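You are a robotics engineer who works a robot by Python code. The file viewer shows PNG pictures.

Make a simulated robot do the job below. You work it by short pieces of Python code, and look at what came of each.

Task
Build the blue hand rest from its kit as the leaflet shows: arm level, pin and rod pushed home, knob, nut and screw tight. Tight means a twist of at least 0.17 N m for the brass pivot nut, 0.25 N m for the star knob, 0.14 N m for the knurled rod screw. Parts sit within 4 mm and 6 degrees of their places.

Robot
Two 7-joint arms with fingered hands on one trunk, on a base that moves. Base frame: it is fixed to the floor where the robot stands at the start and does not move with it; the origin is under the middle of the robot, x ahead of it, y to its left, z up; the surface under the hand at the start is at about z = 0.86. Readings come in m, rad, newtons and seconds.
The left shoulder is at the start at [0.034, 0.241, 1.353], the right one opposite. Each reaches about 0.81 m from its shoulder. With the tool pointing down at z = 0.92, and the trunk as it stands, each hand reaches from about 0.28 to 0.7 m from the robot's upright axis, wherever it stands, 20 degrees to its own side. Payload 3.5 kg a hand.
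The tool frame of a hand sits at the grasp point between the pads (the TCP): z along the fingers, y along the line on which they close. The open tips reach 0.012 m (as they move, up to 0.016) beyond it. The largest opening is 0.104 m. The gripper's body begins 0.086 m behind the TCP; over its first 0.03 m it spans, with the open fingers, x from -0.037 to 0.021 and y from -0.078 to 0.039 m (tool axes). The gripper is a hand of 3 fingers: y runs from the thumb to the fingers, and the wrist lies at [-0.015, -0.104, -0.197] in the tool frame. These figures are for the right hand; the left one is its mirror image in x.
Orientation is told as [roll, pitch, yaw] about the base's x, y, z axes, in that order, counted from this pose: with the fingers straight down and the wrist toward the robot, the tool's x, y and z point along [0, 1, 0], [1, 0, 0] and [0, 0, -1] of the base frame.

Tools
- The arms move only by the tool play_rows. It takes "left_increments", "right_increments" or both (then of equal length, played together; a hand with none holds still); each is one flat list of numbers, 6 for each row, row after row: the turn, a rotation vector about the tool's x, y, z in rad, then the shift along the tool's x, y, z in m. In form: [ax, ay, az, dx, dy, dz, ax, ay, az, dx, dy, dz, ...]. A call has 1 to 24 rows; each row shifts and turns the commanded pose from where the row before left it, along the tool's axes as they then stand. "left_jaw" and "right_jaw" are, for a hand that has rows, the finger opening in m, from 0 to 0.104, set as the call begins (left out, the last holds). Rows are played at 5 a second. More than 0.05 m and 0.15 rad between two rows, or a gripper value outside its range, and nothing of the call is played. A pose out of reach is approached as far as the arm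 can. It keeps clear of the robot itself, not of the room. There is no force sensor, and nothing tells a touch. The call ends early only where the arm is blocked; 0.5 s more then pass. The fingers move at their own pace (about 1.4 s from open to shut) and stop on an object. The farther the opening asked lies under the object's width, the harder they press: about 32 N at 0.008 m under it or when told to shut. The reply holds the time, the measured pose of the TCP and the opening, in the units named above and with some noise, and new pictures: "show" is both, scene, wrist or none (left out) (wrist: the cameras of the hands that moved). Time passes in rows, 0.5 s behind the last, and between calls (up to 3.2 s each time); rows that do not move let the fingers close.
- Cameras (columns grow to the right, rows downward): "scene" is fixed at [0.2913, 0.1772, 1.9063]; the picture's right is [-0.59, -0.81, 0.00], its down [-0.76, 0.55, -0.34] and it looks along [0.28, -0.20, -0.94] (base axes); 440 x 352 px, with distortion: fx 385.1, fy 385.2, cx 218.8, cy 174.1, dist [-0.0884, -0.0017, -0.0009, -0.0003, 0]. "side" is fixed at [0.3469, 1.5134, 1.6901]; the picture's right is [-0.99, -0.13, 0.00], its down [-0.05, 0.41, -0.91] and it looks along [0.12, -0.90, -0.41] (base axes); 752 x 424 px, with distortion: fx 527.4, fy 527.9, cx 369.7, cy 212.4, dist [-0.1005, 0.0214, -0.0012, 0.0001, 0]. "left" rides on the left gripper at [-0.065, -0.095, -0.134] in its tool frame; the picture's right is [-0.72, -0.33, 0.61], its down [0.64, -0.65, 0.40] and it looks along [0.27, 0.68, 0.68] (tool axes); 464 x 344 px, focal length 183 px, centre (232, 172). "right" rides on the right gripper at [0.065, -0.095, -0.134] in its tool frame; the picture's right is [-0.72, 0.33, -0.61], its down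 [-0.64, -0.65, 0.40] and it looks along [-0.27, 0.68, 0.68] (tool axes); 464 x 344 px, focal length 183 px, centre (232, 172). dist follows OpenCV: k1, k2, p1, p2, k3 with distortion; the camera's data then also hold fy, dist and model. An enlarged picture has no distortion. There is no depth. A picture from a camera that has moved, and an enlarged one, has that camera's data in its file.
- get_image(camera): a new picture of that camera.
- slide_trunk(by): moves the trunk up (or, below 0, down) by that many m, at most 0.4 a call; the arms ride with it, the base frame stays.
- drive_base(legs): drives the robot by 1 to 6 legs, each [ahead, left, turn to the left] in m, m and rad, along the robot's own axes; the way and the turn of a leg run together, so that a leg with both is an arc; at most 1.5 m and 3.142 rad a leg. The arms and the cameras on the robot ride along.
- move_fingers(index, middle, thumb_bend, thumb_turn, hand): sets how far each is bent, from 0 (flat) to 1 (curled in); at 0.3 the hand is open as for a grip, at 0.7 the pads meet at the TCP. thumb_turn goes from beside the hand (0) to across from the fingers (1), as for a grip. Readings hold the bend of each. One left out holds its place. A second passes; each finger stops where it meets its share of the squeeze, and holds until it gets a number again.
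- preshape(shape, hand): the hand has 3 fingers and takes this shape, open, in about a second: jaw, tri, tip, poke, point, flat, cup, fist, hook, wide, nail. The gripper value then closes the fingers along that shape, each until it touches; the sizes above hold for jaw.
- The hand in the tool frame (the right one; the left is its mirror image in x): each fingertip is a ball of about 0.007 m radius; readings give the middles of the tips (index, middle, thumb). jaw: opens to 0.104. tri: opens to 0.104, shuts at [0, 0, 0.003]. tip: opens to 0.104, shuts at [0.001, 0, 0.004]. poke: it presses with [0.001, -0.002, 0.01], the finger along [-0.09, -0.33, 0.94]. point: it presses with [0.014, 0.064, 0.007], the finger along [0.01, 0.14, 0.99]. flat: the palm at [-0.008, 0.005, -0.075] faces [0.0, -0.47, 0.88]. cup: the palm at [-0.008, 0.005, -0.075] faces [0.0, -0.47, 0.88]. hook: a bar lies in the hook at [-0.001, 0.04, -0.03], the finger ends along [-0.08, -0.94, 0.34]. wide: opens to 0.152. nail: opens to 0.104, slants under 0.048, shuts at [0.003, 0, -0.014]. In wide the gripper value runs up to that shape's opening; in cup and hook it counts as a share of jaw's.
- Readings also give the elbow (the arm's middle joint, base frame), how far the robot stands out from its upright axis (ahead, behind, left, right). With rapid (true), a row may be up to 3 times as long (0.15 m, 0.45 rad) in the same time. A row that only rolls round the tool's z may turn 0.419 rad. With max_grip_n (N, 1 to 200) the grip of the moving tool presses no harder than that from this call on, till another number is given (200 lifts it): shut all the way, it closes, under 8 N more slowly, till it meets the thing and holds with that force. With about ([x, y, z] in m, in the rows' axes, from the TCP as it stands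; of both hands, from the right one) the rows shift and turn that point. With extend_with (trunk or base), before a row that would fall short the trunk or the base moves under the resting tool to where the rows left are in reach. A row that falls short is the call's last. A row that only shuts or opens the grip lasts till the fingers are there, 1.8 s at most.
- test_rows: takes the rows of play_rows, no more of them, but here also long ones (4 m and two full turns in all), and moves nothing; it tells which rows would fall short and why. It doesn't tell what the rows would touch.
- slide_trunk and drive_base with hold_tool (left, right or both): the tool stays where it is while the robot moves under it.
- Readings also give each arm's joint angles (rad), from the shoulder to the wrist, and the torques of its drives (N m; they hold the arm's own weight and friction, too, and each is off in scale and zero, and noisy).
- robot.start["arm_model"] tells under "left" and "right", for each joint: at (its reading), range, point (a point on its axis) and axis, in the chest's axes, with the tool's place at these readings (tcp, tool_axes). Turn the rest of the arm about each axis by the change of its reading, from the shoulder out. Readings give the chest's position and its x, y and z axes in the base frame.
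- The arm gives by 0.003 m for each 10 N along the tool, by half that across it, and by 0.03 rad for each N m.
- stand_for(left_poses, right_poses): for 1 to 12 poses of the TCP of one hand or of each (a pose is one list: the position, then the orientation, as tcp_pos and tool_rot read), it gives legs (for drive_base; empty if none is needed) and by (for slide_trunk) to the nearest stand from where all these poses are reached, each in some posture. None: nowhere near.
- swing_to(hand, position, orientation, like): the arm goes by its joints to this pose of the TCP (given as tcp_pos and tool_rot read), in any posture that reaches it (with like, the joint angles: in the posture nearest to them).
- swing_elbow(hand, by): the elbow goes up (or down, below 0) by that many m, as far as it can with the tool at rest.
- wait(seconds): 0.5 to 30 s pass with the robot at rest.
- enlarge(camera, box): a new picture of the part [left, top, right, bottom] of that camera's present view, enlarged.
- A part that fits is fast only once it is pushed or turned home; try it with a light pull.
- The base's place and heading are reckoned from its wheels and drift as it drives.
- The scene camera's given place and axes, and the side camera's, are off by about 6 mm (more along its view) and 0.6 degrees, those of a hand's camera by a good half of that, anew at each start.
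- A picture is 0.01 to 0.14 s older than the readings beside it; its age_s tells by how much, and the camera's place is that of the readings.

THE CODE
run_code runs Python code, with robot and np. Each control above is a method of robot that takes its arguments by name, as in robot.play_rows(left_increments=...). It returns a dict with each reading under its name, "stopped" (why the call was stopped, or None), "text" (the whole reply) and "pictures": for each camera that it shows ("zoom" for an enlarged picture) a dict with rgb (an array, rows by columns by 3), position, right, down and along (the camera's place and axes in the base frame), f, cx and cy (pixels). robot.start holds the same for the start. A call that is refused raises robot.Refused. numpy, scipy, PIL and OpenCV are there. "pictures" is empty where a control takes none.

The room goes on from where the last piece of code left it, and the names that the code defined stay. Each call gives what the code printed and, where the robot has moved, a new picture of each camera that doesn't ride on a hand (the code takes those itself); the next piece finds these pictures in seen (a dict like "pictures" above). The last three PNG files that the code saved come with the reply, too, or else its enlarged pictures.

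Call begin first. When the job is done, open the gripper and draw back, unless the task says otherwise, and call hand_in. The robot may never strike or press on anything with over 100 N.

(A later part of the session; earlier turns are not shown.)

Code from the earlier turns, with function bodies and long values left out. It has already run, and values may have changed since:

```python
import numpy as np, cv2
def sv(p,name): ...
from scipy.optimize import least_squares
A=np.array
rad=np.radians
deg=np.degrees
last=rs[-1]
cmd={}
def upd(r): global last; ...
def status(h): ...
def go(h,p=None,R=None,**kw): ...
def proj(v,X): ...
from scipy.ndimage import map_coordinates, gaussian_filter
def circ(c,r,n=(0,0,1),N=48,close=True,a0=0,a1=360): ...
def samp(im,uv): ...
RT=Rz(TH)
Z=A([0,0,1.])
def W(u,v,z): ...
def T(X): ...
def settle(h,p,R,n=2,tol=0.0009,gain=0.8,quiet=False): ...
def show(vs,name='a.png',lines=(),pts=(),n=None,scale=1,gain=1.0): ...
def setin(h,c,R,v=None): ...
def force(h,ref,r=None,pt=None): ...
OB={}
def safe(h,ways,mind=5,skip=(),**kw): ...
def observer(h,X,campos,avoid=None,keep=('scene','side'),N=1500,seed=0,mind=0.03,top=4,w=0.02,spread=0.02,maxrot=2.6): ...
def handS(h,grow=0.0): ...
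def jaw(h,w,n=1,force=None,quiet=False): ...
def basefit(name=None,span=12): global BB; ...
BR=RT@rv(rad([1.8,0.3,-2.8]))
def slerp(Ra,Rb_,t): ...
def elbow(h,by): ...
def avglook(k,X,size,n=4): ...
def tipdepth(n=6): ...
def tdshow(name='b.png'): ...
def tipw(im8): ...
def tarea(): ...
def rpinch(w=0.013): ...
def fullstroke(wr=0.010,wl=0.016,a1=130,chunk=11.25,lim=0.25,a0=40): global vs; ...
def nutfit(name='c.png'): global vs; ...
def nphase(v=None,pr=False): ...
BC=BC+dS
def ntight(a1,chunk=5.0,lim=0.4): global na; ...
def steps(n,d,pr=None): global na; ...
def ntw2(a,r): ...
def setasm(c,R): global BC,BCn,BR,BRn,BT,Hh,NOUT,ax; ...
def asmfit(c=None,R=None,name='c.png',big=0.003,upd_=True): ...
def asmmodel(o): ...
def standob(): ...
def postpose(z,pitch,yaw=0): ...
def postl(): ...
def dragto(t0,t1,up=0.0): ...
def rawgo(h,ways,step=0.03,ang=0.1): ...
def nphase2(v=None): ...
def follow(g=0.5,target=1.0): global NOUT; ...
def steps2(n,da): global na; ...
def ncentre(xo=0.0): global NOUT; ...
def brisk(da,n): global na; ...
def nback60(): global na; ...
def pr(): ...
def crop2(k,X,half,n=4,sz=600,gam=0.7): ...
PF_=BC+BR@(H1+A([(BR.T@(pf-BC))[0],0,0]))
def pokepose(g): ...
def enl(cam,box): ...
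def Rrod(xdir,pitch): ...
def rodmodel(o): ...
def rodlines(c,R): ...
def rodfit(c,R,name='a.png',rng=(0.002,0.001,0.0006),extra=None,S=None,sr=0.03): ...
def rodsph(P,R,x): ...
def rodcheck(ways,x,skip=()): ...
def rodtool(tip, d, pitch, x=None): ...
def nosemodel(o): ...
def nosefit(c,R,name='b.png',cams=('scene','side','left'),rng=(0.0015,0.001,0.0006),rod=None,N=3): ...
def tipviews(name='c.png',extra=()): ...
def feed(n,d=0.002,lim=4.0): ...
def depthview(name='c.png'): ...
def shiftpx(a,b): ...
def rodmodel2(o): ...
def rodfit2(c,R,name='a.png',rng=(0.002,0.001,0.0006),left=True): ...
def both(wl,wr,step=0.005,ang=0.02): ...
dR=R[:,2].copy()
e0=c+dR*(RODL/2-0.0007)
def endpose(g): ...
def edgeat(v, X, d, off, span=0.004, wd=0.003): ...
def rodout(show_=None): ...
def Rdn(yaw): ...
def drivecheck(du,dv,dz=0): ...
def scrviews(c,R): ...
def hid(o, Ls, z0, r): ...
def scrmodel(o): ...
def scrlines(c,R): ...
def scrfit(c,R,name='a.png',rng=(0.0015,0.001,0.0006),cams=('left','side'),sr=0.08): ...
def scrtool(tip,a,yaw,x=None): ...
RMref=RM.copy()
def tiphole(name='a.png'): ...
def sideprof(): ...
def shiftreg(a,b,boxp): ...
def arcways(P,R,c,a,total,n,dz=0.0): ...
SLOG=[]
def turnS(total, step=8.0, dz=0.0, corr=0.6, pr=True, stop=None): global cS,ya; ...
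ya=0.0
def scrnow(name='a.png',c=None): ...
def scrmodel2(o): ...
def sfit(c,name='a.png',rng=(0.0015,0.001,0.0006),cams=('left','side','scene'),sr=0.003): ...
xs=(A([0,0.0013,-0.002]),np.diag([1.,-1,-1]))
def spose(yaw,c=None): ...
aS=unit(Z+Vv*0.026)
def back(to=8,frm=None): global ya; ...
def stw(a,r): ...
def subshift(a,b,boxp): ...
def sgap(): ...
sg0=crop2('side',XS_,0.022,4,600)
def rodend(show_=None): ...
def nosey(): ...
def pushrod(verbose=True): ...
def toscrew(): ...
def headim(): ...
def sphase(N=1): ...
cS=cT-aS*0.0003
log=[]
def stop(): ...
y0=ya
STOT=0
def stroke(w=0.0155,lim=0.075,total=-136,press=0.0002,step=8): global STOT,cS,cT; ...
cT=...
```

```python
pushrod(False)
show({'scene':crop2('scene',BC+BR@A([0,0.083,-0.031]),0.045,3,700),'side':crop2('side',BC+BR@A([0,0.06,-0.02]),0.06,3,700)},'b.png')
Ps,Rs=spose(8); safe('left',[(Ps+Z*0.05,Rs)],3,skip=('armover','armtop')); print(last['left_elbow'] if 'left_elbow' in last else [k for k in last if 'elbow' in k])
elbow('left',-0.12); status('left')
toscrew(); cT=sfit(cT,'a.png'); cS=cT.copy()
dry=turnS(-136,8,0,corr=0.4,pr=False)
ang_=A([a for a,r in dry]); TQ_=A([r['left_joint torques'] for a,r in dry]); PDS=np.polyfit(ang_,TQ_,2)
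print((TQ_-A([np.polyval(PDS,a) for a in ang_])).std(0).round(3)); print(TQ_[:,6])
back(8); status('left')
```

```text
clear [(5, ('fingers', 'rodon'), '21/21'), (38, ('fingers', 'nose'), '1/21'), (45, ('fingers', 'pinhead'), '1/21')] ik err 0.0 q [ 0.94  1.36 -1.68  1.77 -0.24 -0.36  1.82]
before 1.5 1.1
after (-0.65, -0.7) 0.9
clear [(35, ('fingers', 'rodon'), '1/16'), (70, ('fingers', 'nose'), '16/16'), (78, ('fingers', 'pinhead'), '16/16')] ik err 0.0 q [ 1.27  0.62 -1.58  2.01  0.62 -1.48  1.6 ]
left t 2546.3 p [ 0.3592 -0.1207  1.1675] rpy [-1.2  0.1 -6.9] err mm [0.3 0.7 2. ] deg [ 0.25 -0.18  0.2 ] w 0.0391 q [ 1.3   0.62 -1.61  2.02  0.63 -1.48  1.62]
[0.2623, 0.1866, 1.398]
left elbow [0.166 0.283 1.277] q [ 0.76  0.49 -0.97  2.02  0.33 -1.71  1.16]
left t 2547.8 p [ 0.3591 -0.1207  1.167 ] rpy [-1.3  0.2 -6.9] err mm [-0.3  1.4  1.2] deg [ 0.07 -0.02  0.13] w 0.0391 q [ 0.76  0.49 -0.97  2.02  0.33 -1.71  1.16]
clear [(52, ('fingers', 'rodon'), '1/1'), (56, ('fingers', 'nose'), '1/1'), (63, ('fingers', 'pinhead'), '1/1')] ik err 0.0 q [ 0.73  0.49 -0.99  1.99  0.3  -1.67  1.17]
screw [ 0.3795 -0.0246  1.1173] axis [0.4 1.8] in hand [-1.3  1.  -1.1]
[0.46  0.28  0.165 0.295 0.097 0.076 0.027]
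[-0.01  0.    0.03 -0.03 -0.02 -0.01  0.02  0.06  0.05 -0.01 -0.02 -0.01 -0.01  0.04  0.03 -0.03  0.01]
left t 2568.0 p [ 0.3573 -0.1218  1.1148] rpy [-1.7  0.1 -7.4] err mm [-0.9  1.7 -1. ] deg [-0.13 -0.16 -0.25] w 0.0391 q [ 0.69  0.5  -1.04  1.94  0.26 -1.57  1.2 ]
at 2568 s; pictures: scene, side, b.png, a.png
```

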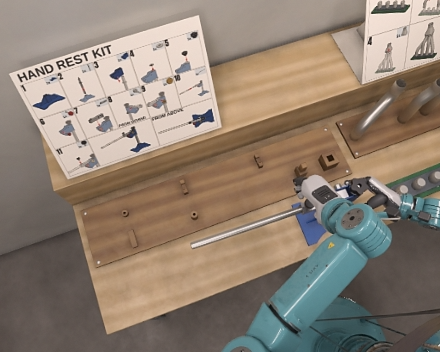

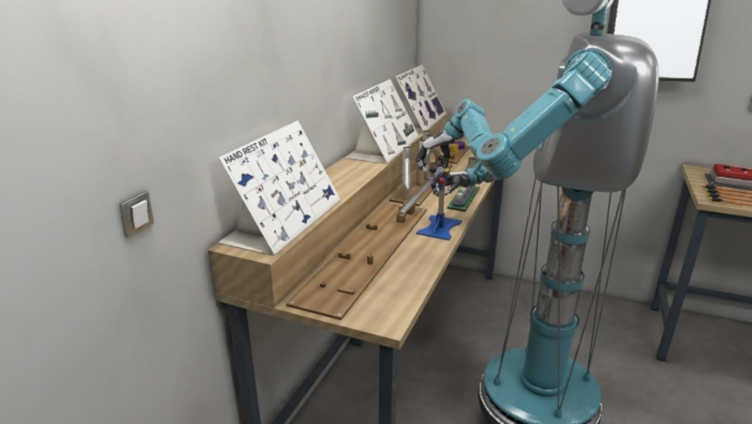

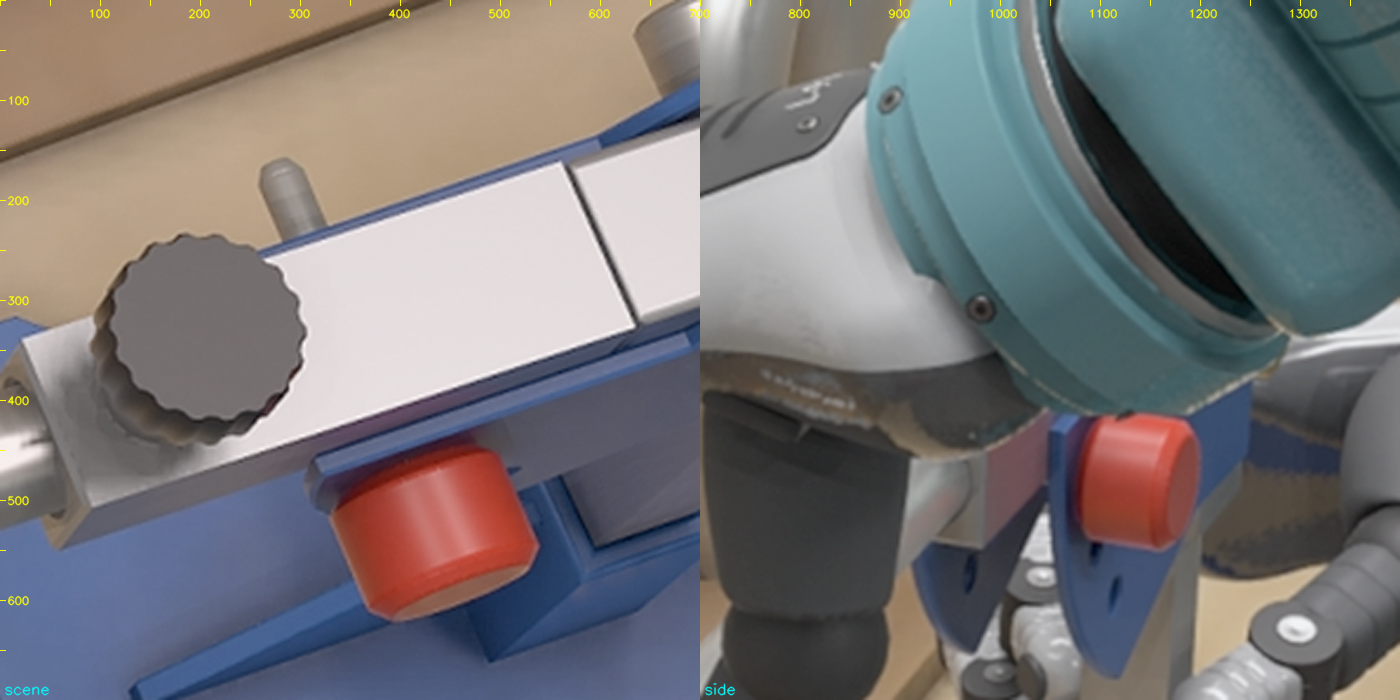

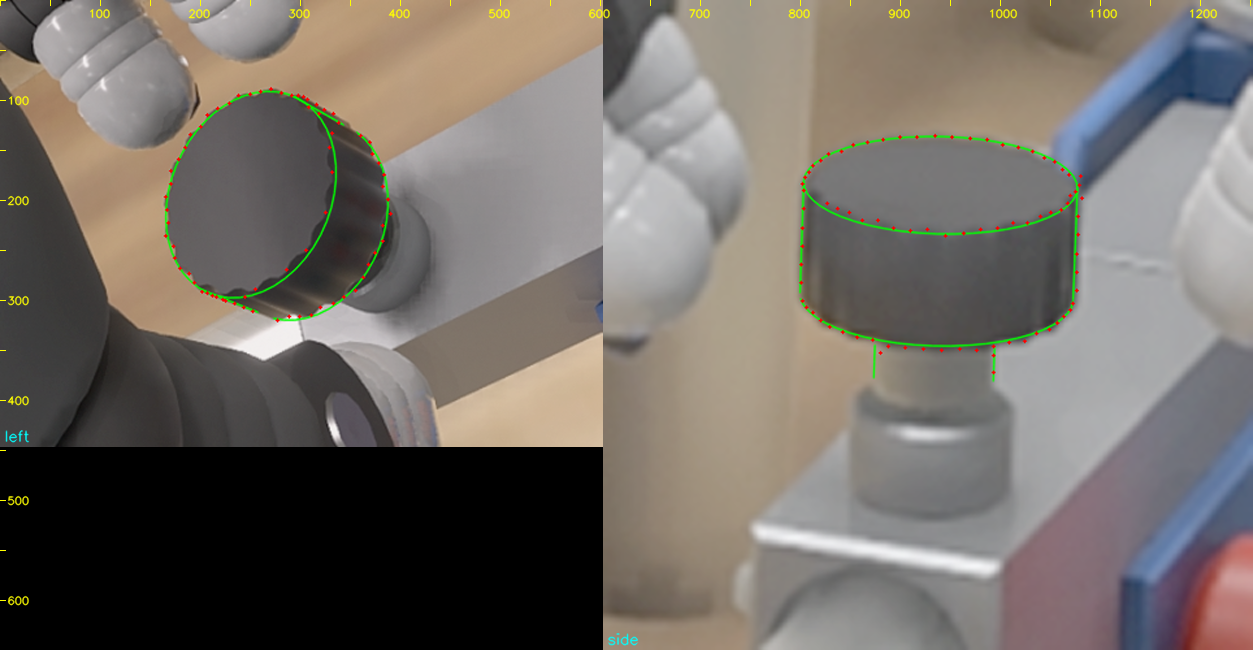

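```python
for k in range(2):
    settle('left',*spose(8),quiet=True)
    if not stroke(lim=0.085): break
show({'0':sg0,'now':sgap.last},'b.png'); rodend('c.png')
```

```text
twist [-0.0, 0.05, -0.03, 0.04, 0.03, 0.03, 0.05, 0.04, 0.02, -0.04, -0.04, -0.02, 0.0, 0.0, -0.02, -0.01, -0.07] w 0.0183
moved [6, 7, 8, 9, 8, 8, 8, 8, 8, 8, 7, 9, 9, 7, 8, 8, 8] 133
screw [ 0.3805 -0.0237  1.1171] axis [0.3 1.9] in hand [-0.5  3.3 -2.5]
total 770 sunk (3.59, array([-0.1, -0.1]), 0.82) rod (0.4, 1.6)
twist [-0.06, -0.04, 0.0, -0.04, -0.03, 0.0, 0.01, 0.03, 0.03, 0.02, -0.06, 0.11, 0.03, 0.1, -0.04] w 0.0176
moved [4, 9, 8, 7, 7, 9, 8, 8, 9, 6, 8, 9, 3, 4, -1] 96
screw [ 0.3805 -0.0244  1.1166] axis [0.1 2.1] in hand [-1.3  1.  -1.4]
total 867 sunk (3.75, array([0.1, 0.1]), 0.78) rod (1.2, 1.0)
at 2615 s; pictures: scene, side, a.png, b.png, c.png
```

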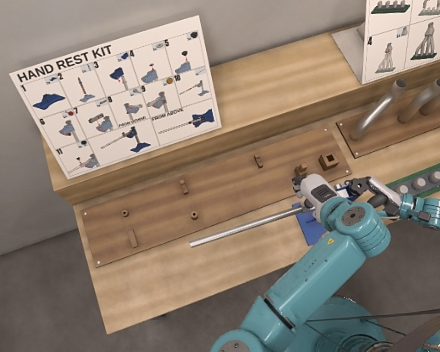

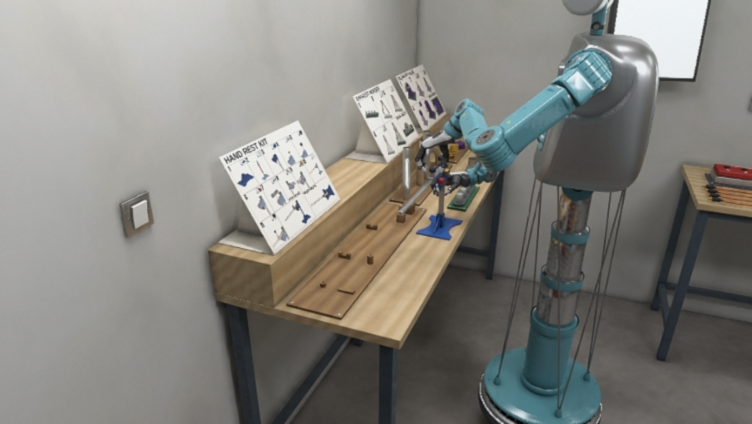

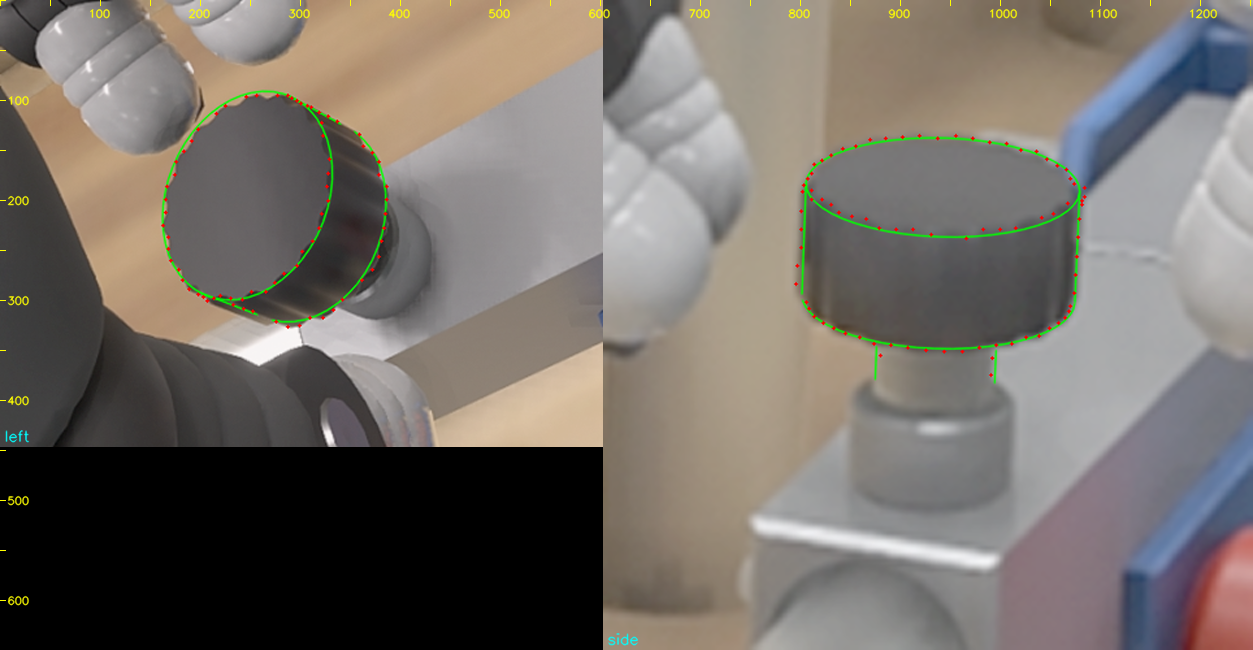

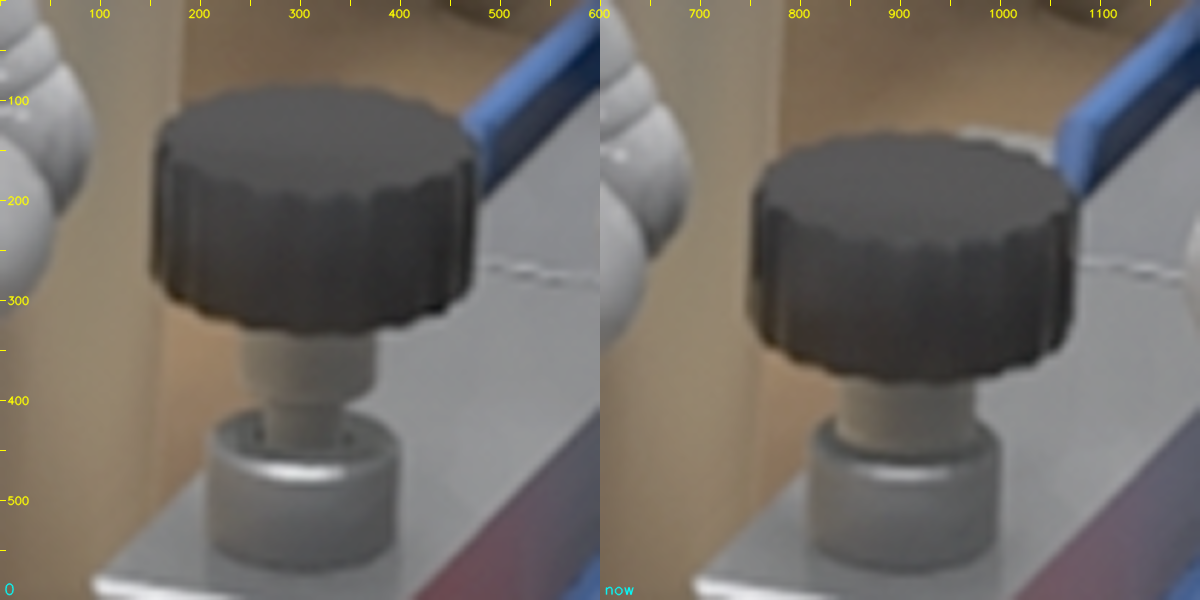

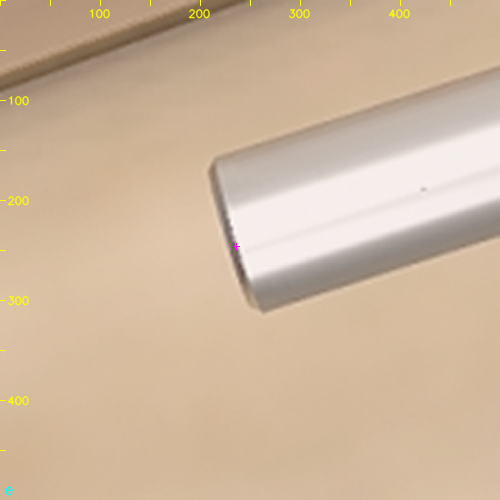

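```python
def rodend(show_=None):
    X=e0+Z*0.005; a=crop2('scene',X,0.025,3,500)
    ts=np.arange(-0.012,0.012,0.0002); pr=samp(a['rgb'].astype(np.float32).min(2),proj(a,X-dR*0.012+np.outer(ts,RMref[:,0]))); m=pr>pr.max()-12; off=(ts*m).sum()/m.sum()
    tt=np.arange(-0.007,0.007,0.00005); prof=np.mean([samp(a['rgb'].astype(np.float32).mean(2),proj(a,X+RMref[:,0]*(off+s)+np.outer(tt,dR))) for s in np.linspace(-0.002,0.002,13)],0)
    s=float(tt[np.gradient(gaussian_filter(prof,4)).argmin()]*1000)
    if show_: show({'e':a},show_,pts=[X+RMref[:,0]*off+dR*s/1000])
    return round(s,2),round(float(off*1000),1)
refR=dict(last)
pushrod(True); rodend('c.png')
```

```text
clear [(5, ('fingers', 'rodon'), '21/21'), (39, ('fingers', 'nose'), '1/21'), (46, ('fingers', 'pinhead'), '1/21')] ik err 0.0 q [ 0.37  1.32 -1.    1.76  0.07 -0.34  1.37]
before 1.2 0.85
0 nose 0.85 F -0.2 0.5
1 nose 0.85 F -0.1 0.5
2 nose 0.8 F -0.6 0.3
3 nose 0.55 F -0.8 0.3
4 nose 0.55 F -1.1 0.9
5 nose 0.6 F -2.1 0.4
6 nose 0.6 F -2.2 0.9
7 nose 0.5 F -2.6 0.8
8 nose 0.35 F -3.9 0.8
9 nose 0.1 F -4.4 1.0
10 nose 0.05 F -5.5 1.8
11 nose -0.35 F -6.3 1.8
after (-0.75, 3.7) 0.85
at 2630 s; pictures: scene, side, c.png
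```

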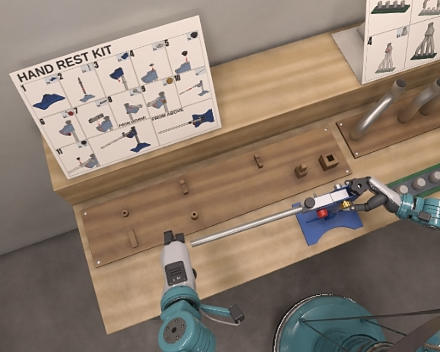

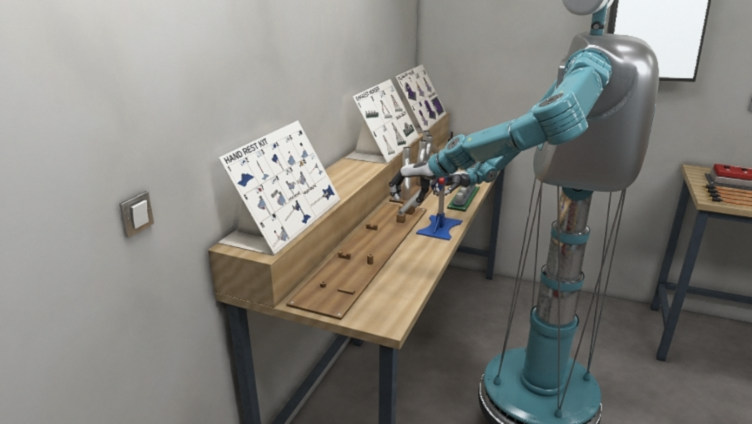

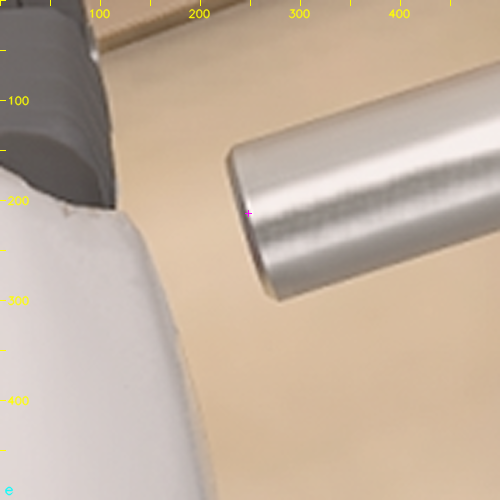

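```python
toscrew(); cT=sfit(cT,'a.png'); cS=cT.copy()
dry=turnS(-96,6,0,corr=0.4,pr=False)
ang_=A([a for a,r in dry]); TQ_=A([r['left_joint torques'] for a,r in dry]); PDS=np.polyfit(ang_,TQ_,2); PDS[:,6]=[0,0,TQ_[:,6].mean()]
print((TQ_-A([np.polyval(PDS,a) for a in ang_])).std(0).round(3),TQ_[:,6].mean())
back(8)
def scentre(n=3):
    for k in range(n):
        c=sfit(cT,'a.png'); x=setin('left',c,RT)[0]; d=x-xs[0]
        if np.abs(d[:2]).max()<0.0006 and abs(d[2])<0.0008: break
        P,R=cmd['left']; go('left',P+R@d*0.8,quiet=True)
    return c
cT=scentre(); print(rodend(),sphase(2))
```

```text
clear [(32, ('fingers', 'rodon'), '1/15'), (55, ('fingers', 'nose'), '15/15'), (62, ('fingers', 'pinhead'), '15/15')] ik err 0.0 q [ 0.83  0.53 -1.11  1.98  0.37 -1.63  1.27]
screw [ 0.381  -0.0247  1.1164] axis [0.1 2. ] in hand [ 1.1  1.9 -1.9]
[0.242 0.215 0.138 0.245 0.076 0.025 0.031] 0.0031250000000000006
screw [ 0.3809 -0.0242  1.1168] axis [0.  1.8] in hand [-0.1  1.1 -1.8]
(-0.7, 1.1) (8.8, 0.9, 2.7, [-0.4, 0.6])
at 2651 s; pictures: scene, side, a.png
```

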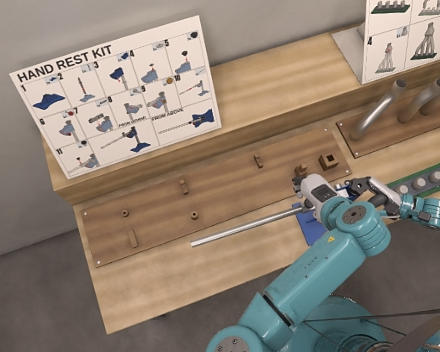

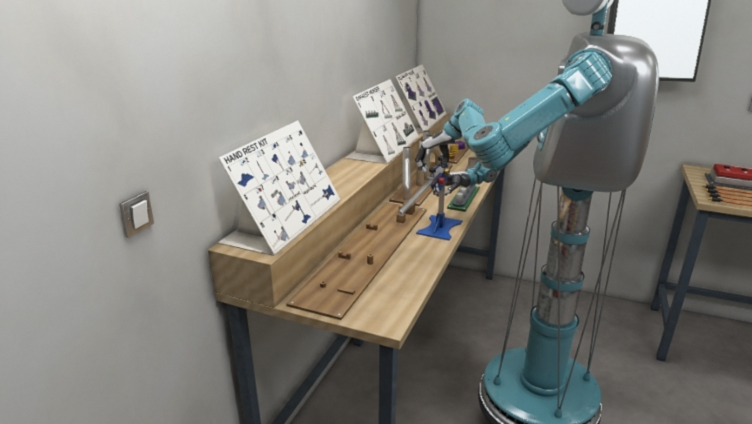

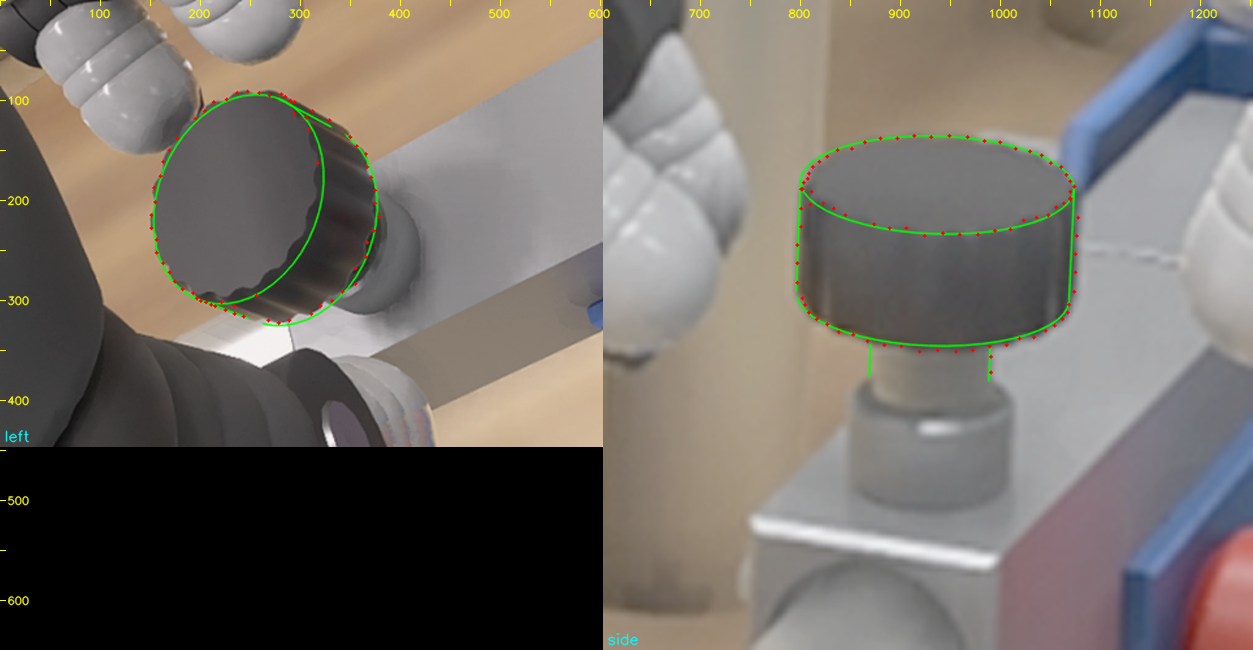

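```python
refR=dict(last); cS=cT.copy()
for w in (0.024,0.019,0.0155,0.012):
    jaw('left',w,quiet=True); print(w,last['left_width'],sphase(),force('right',refR).round(1))
TL=[]; ph=[sphase()]; turned=0.0
def stop():
    global turned
    f,t1,t2=stw(ya,last); p=sphase(); d=((ph[-1][0]-p[0]+8)%20)-8; ph.append(p); turned+=d; TL.append((ya,turned,t1,t2))
    print(round(ya),'turned',round(turned,1),'tw',t1,t2,'F',f,'c',p[3],'w',last['left_width'],'FR',force('right',refR).round(1))
    if max(abs(p[3][0]),abs(p[3][1]))>3.5 or last['left_width']<0.008: return True
    return len(TL)>3 and np.mean([t[2] for t in TL[-3:]])>0.235
SLOG.append(turnS(-60,3,0.0,corr=0.3,pr=False,stop=stop))
vv=scrnow()
```

```text
0.024 0.0229 (13.1, 5.1, 1.2, [-0.4, 1.5]) [ 0.3  0.3 -0.2]
0.019 0.0203 (12.9, 5.0, 1.4, [-0.5, 0.7]) [ 0.1 -0.1  0. ]
0.0155 0.0179 (10.3, 2.3, 2.2, [-0.2, 0.0]) [ 0.6  0.4 -0.2]
0.012 0.0171 (9.8, 1.9, 2.5, [-0.3, -0.1]) [ 0.4  0.1 -0.1]
5 turned 0.1 tw 0.0 0.0 F [-1.2 -0.3  0.8] c [-0.7, -0.6] w 0.0156 FR [0.3 0.1 0. ]
2 turned 1.0 tw 0.0 -0.01 F [-0.8 -0.3  0.9] c [-1.0, -0.8] w 0.0163 FR [ 0.6  0.2 -0.1]
-1 turned 1.3 tw -0.01 -0.03 F [-1.9 -0.6  1.7] c [-1.2, -0.6] w 0.0155 FR [ 0.5  0.1 -0.1]
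-4 turned 2.3 tw 0.05 0.02 F [-1.5 -1.4  0.9] c [-0.8, -0.6] w 0.0159 FR [ 0.7  0.6 -0.2]
-7 turned 4.0 tw 0.15 0.13 F [-3.4 -0.6  2.4] c [-0.5, 0.0] w 0.0161 FR [ 1.4  1.  -0.5]
-10 turned 7.4 tw 0.18 0.12 F [-3.  -1.4  0.5] c [-0.9, -0.3] w 0.0146 FR [ 1.3  0.6 -0.2]
-13 turned 9.2 tw 0.16 0.09 F [-3.5 -1.6 -0.1] c [-0.5, -0.5] w 0.0154 FR [ 1.8  1.  -0.4]
-16 turned 11.8 tw 0.11 0.09 F [-2.4 -0.9 -1.5] c [-0.9, -0.5] w 0.0157 FR [ 2.1  1.  -0.5]
-19 turned 13.6 tw 0.3 0.22 F [-2.6 -1.7 -1.7] c [-0.9, -0.8] w 0.016 FR [ 1.6  0.5 -0.1]
-22 turned 15.8 tw 0.27 0.17 F [-3.3 -1.6 -0. ] c [-0.9, -0.6] w 0.016 FR [ 2.   0.6 -0.4]
-25 turned 18.4 tw 0.29 0.28 F [-2.  -0.7 -3.3] c [-1.1, -0.9] w 0.016 FR [ 1.8  0.7 -0.3]
at 2662 s; pictures: scene, side, a.png
```

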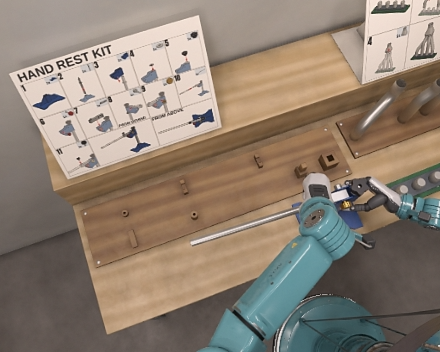

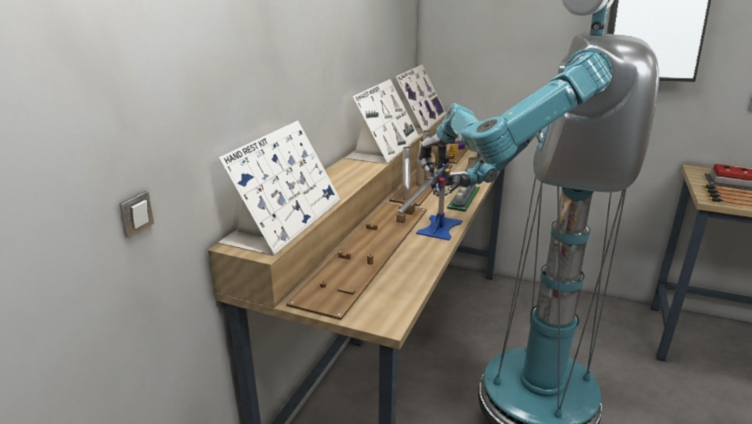

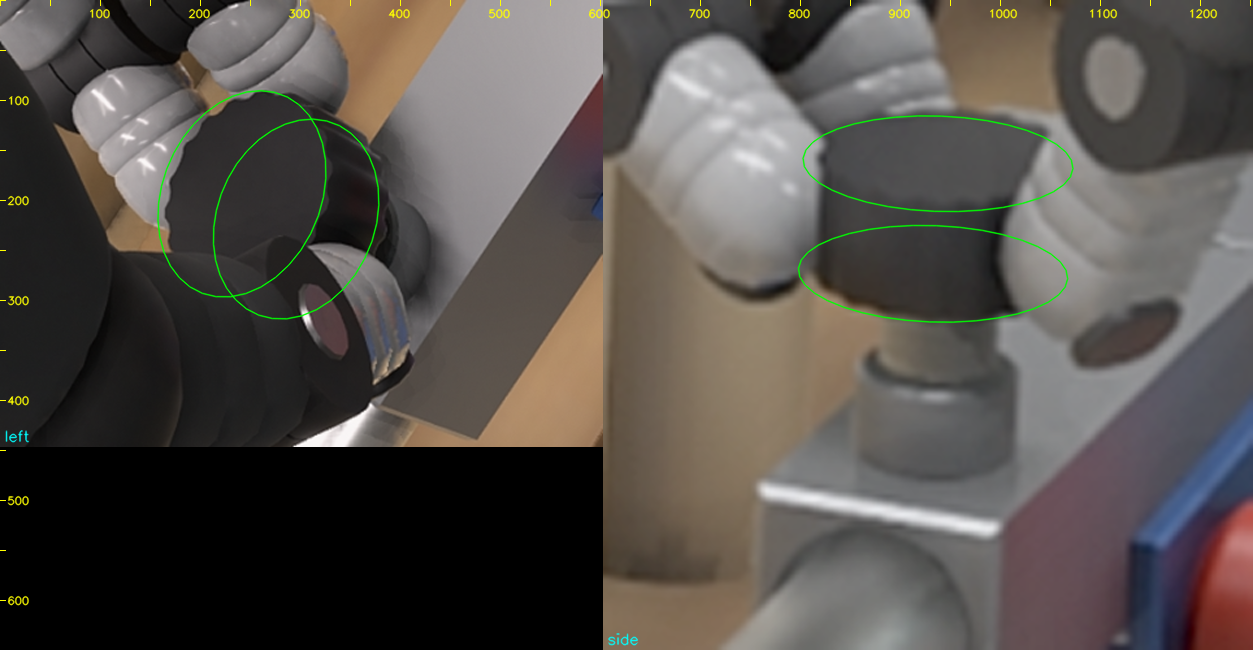

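```python
def holdtw(n=6):
    o=[]
    for i in range(n):
        upd(robot.wait(seconds=0.5)); o.append(stw(ya,last)[1:]+(force('right',refR)[0],))
    print('twist lsq/t7, FRu',A(o).mean(0).round(3),'sd',A(o).std(0).round(3))
holdtw(5)
TL_=TL; TL=[]
SLOG.append(turnS(-6,3,0.0,corr=0.3,pr=False,stop=stop))
holdtw(6); print(sphase(2),rodend())
```

```text
twist lsq/t7, FRu [0.206 0.21  1.213] sd [0.012 0.011 0.093]
-28 turned 21.9 tw 0.24 0.19 F [-2.  -1.  -2.1] c [-0.7, -0.5] w 0.0161 FR [ 1.1  0.2 -0.1]
-31 turned 22.6 tw 0.36 0.28 F [-1.9 -2.  -2.5] c [-1.0, -1.0] w 0.0161 FR [ 1.5  0.7 -0.3]
twist lsq/t7, FRu [0.288 0.212 1.432] sd [0.015 0.017 0.092]
(6.8, 17.1, 2.8, [-1.0, -1.1]) (-1.05, 6.0)
at 2669 s; pictures: scene, side, 7908_zoom.png, 7909_zoom.png, 7910_zoom.png
```

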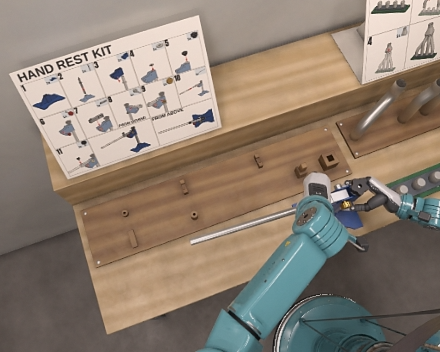

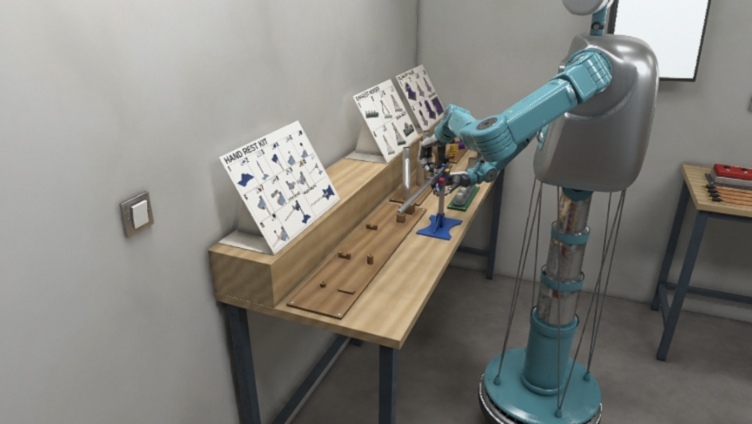

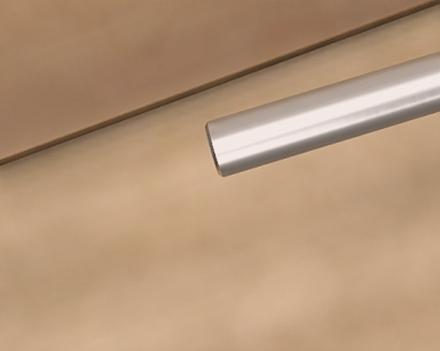

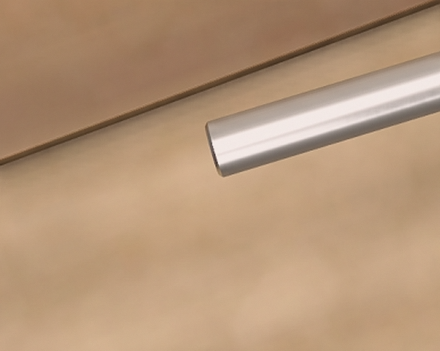

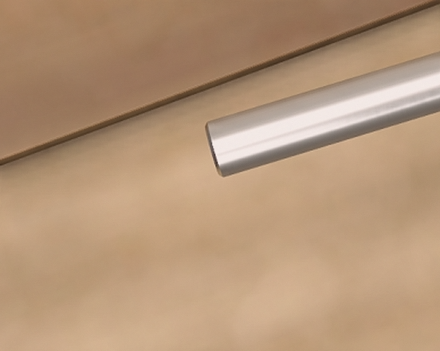

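```python
TL_+=TL; TL=[]
SLOG.append(turnS(-6,3,0.0,corr=0.3,pr=False,stop=stop))
holdtw(5); p1=sphase(2); print(p1)
jaw('left',0.019,quiet=True); print(sphase(2)); jaw('left',0.026,quiet=True); jaw('left',0.038,quiet=True); p2=sphase(2); print(p2)
holdtw(4); print(rodend()); basefit(span=2)
vv=scrnow()
```

```text
-34 turned 23.1 tw 0.36 0.26 F [-2.8 -1.3 -0.7] c [-0.5, -0.6] w 0.0158 FR [ 1.3  0.2 -0.1]
-37 turned 23.1 tw 0.35 0.29 F [-2.6 -0.6 -1.6] c [-0.7, -0.5] w 0.0158 FR [ 1.7  0.4 -0.4]
twist lsq/t7, FRu [0.324 0.278 1.846] sd [0.01  0.007 0.102]
(6.4, 2.7, 2.9, [-0.5, -0.3])
(7.3, 3.9, 3.1, [-1.1, -0.3])
(8.8, 5.7, 2.7, [0.3, 1.3])
twist lsq/t7, FRu [0.01  0.012 0.006] sd [0.022 0.024 0.06 ]
(-0.6, 1.3)
base [ 0.3744 -0.1433  0.8559] turn -2.25
at 2682 s; pictures: scene, side, a.png
```

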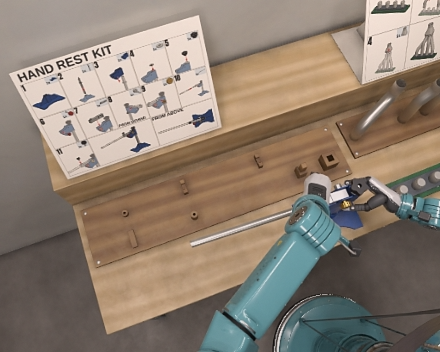

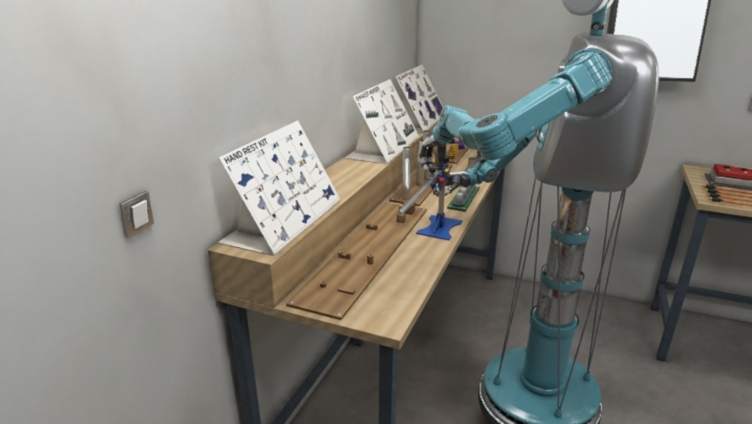

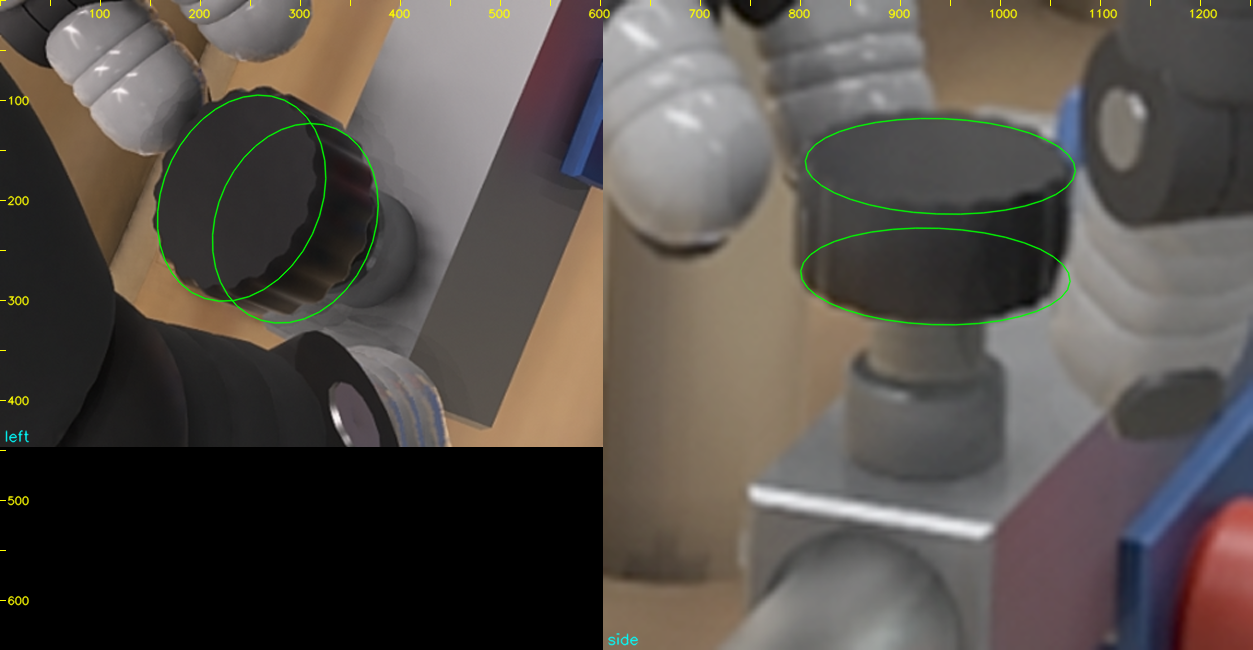

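```python
P,R=cmd['left']; safe('left',[(P+Z*0.05,R),(W(0.36,0.22,1.22),Rdn(0))],10,skip=('armover','armtop'))
OB['screwon']=(T(cT)-[0,0,0.01],A([0.012,0.012,0.011]))
asmfit(big=0.002,name='c.png')
print(T(PF_))
pl=lambda x,r: circ(BC+BR@A([x,0.083,-0.031]),r,BR[:,0],32)
X=BC+BR@A([0,0.083,-0.031])
show({'scene':crop2('scene',X,0.04,4,800),'side':crop2('side',X,0.04,4,800)},'b.png',lines=[pl(-0.030,0.0105),pl(-0.0145,0.012),pl(0.031,0.002)])
```

```text
clear [(33, ('fingers', 'rodon'), '1/16'), (34, ('fingers', 'nose'), '1/16'), (48, ('fingers', 'pinhead'), '1/16')] ik err 0.0 q [ 0.99  1.39 -1.1   2.1   0.97 -1.04  0.82]
left t 2684.3 p [0.4036 0.1197 1.2206] rpy [  0.1  -0.1 -14.9] err mm [-1.2  0.9  0.6] deg [ 0.1  -0.08  0.18] w 0.0334 q [ 0.97  1.39 -1.08  2.1   0.96 -1.05  0.82]
BC [ 0.3733 -0.1402  1.0964] rot [ 1.01 -0.71 -3.17]
[ 0.3583 -0.0535  1.0665]
at 2684 s; pictures: scene, side, c.png, b.png
```

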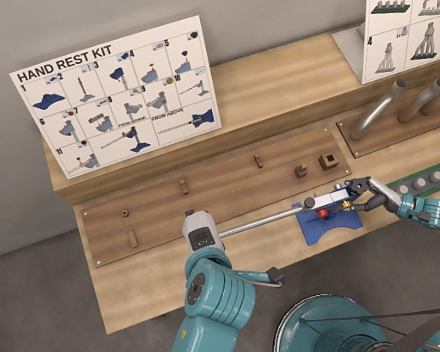

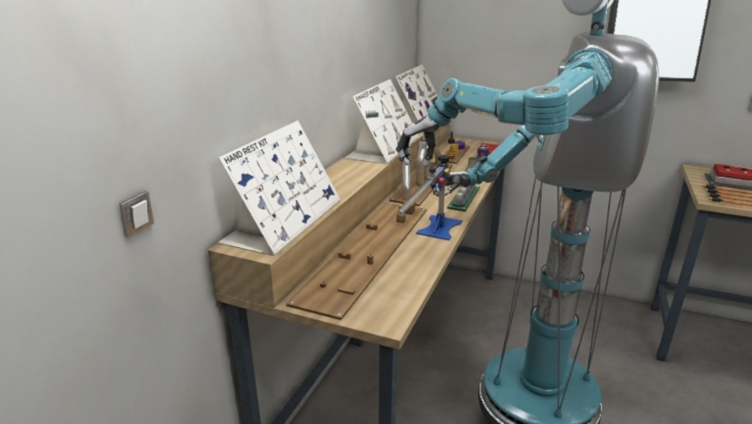

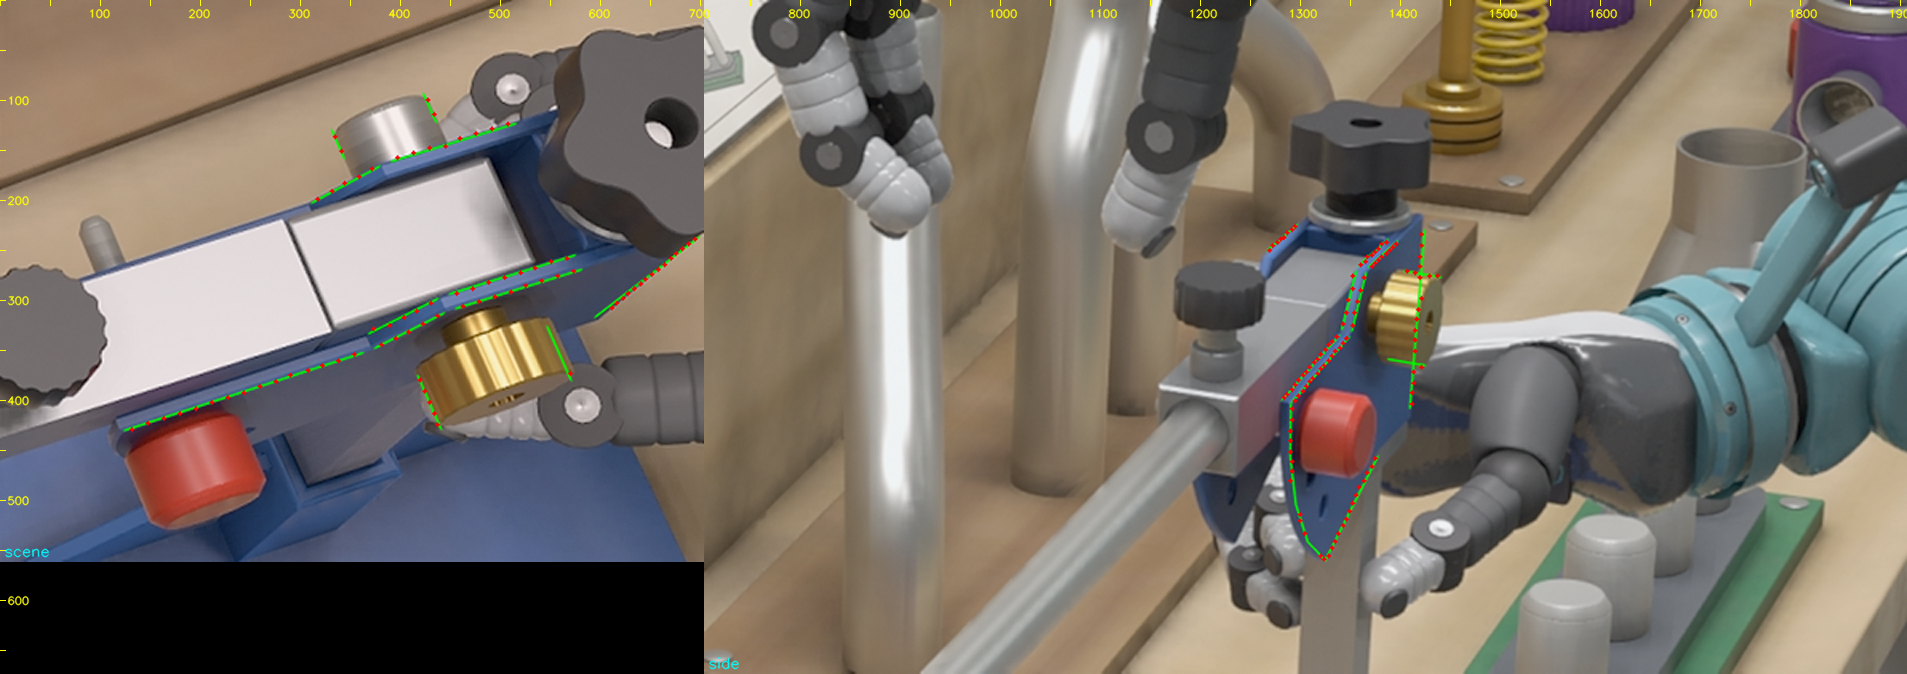

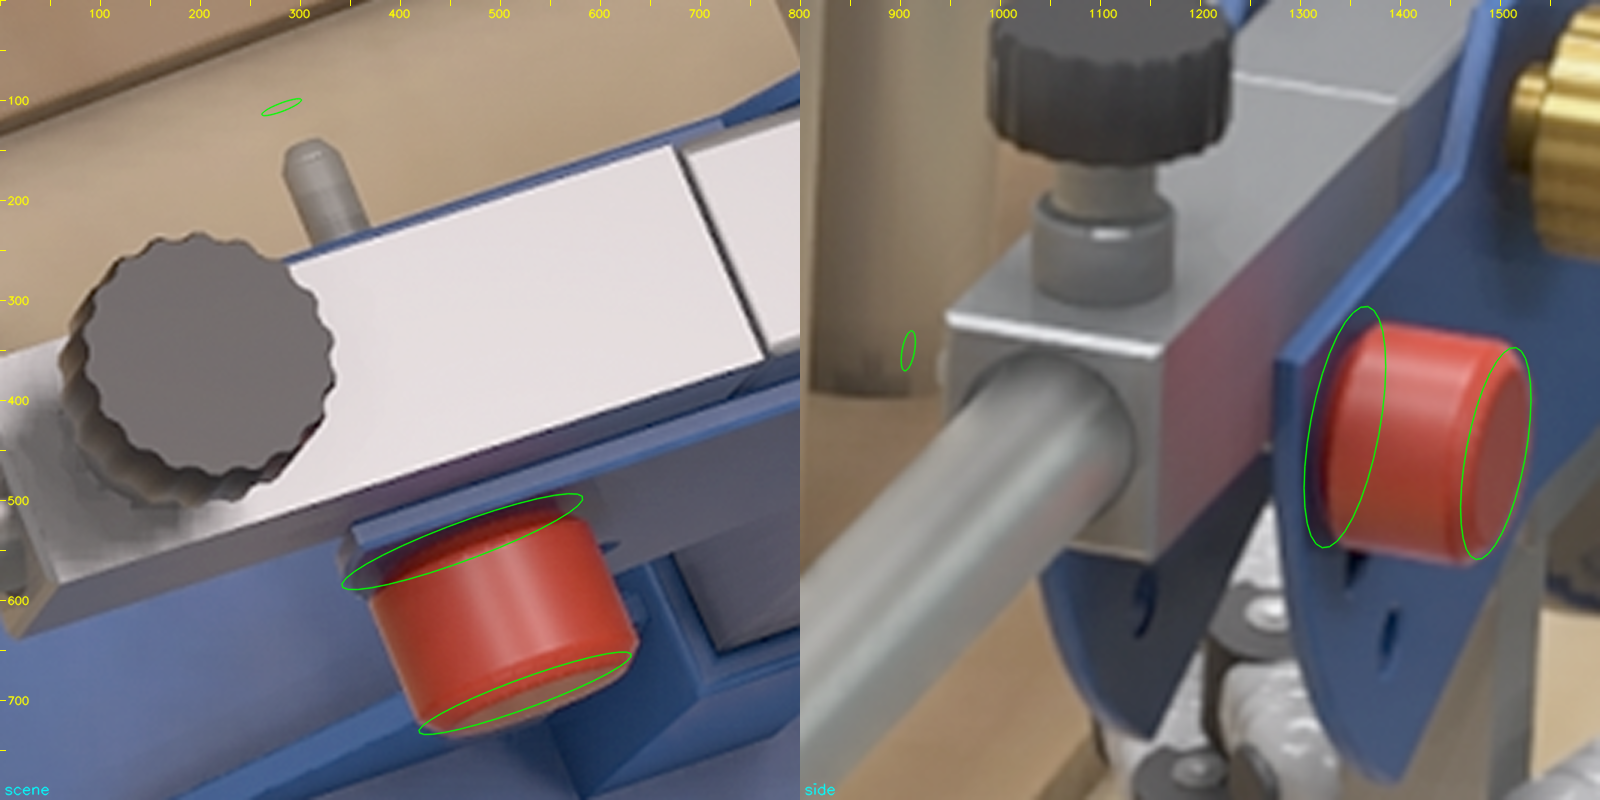

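```python
X=BC+BR@A([-0.0155,0.083,-0.031]); cp=BC+BR@A([-0.016,0.10,0.14])
ob=observer('left',X,cp,avoid=handS('right'),keep=(),N=1500,spread=0.004,maxrot=1.3,mind=0.03,w=0.034)
```

```text
{'rot': 1134, 'hand': 239, 'ik': 13, 'own': 73} 41
0.91 [ 0.484 -0.044  1.115] cam [ 0.359 -0.041  1.24 ] rpy [ 15.   8. -52.] q [ 1.13  0.41 -1.34  1.33  0.94 -1.   -0.06] clear 0.06 occ 1
0.9 [0.482 0.002 1.116] cam [ 0.364 -0.041  1.241] rpy [ 23.  20. -43.] q [ 1.17  0.37 -1.37  1.29  0.81 -1.23  0.02] clear 0.064 occ 1
0.9 [0.475 0.031 1.121] cam [ 0.36  -0.042  1.235] rpy [ 33.  27. -36.] q [ 1.19  0.34 -1.42  1.29  0.7  -1.4   0.07] clear 0.062 occ 1
0.89 [ 0.482 -0.036  1.11 ] cam [ 0.359 -0.041  1.237] rpy [ 16.  11. -52.] q [ 1.14  0.39 -1.35  1.31  0.91 -1.04 -0.07] clear 0.058 occ 1
at 2684 s; pictures: none, as the robot has not moved
```

```python
_,Po,Ro,*_r=ob[0]
ways=[(W(0.50,0.08,1.20),slerp(cmd['left'][1],Ro,0.6)),(Po+Z*0.04,Ro),(Po,Ro)]
safe('left',ways,25)
v=avglook('left',X,0.035,4); v2=avglook('left',BC+BR@A([-0.018,0.03,-0.015]),0.045,4)
show({'pin':v,'nut':v2},'a.png',scale=2.0,gain=1.4); print((BR.T@(v['o']-BC)*1000).round(1))
```

```text
clear [(60, ('fingers', 'screwon'), '19/19'), (66, ('fingers', 'armover'), '19/19'), (66, ('fingers', 'rodon'), '19/19')] ik err 0.0 q [ 1.13  0.41 -1.34  1.33  0.94 -1.   -0.06]
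left t 2687.6 p [ 0.4528 -0.1707  1.1132] rpy [ 15.    8.3 -67.6] err mm [-2.8 -2.3 -1.8] deg [ 0.05 -0.04 -0.23] w 0.0334 q [ 1.15  0.4  -1.37  1.33  0.94 -0.99 -0.05]
[-19.6  98.4 140.8]
at 2688 s; pictures: scene, side, a.png
```

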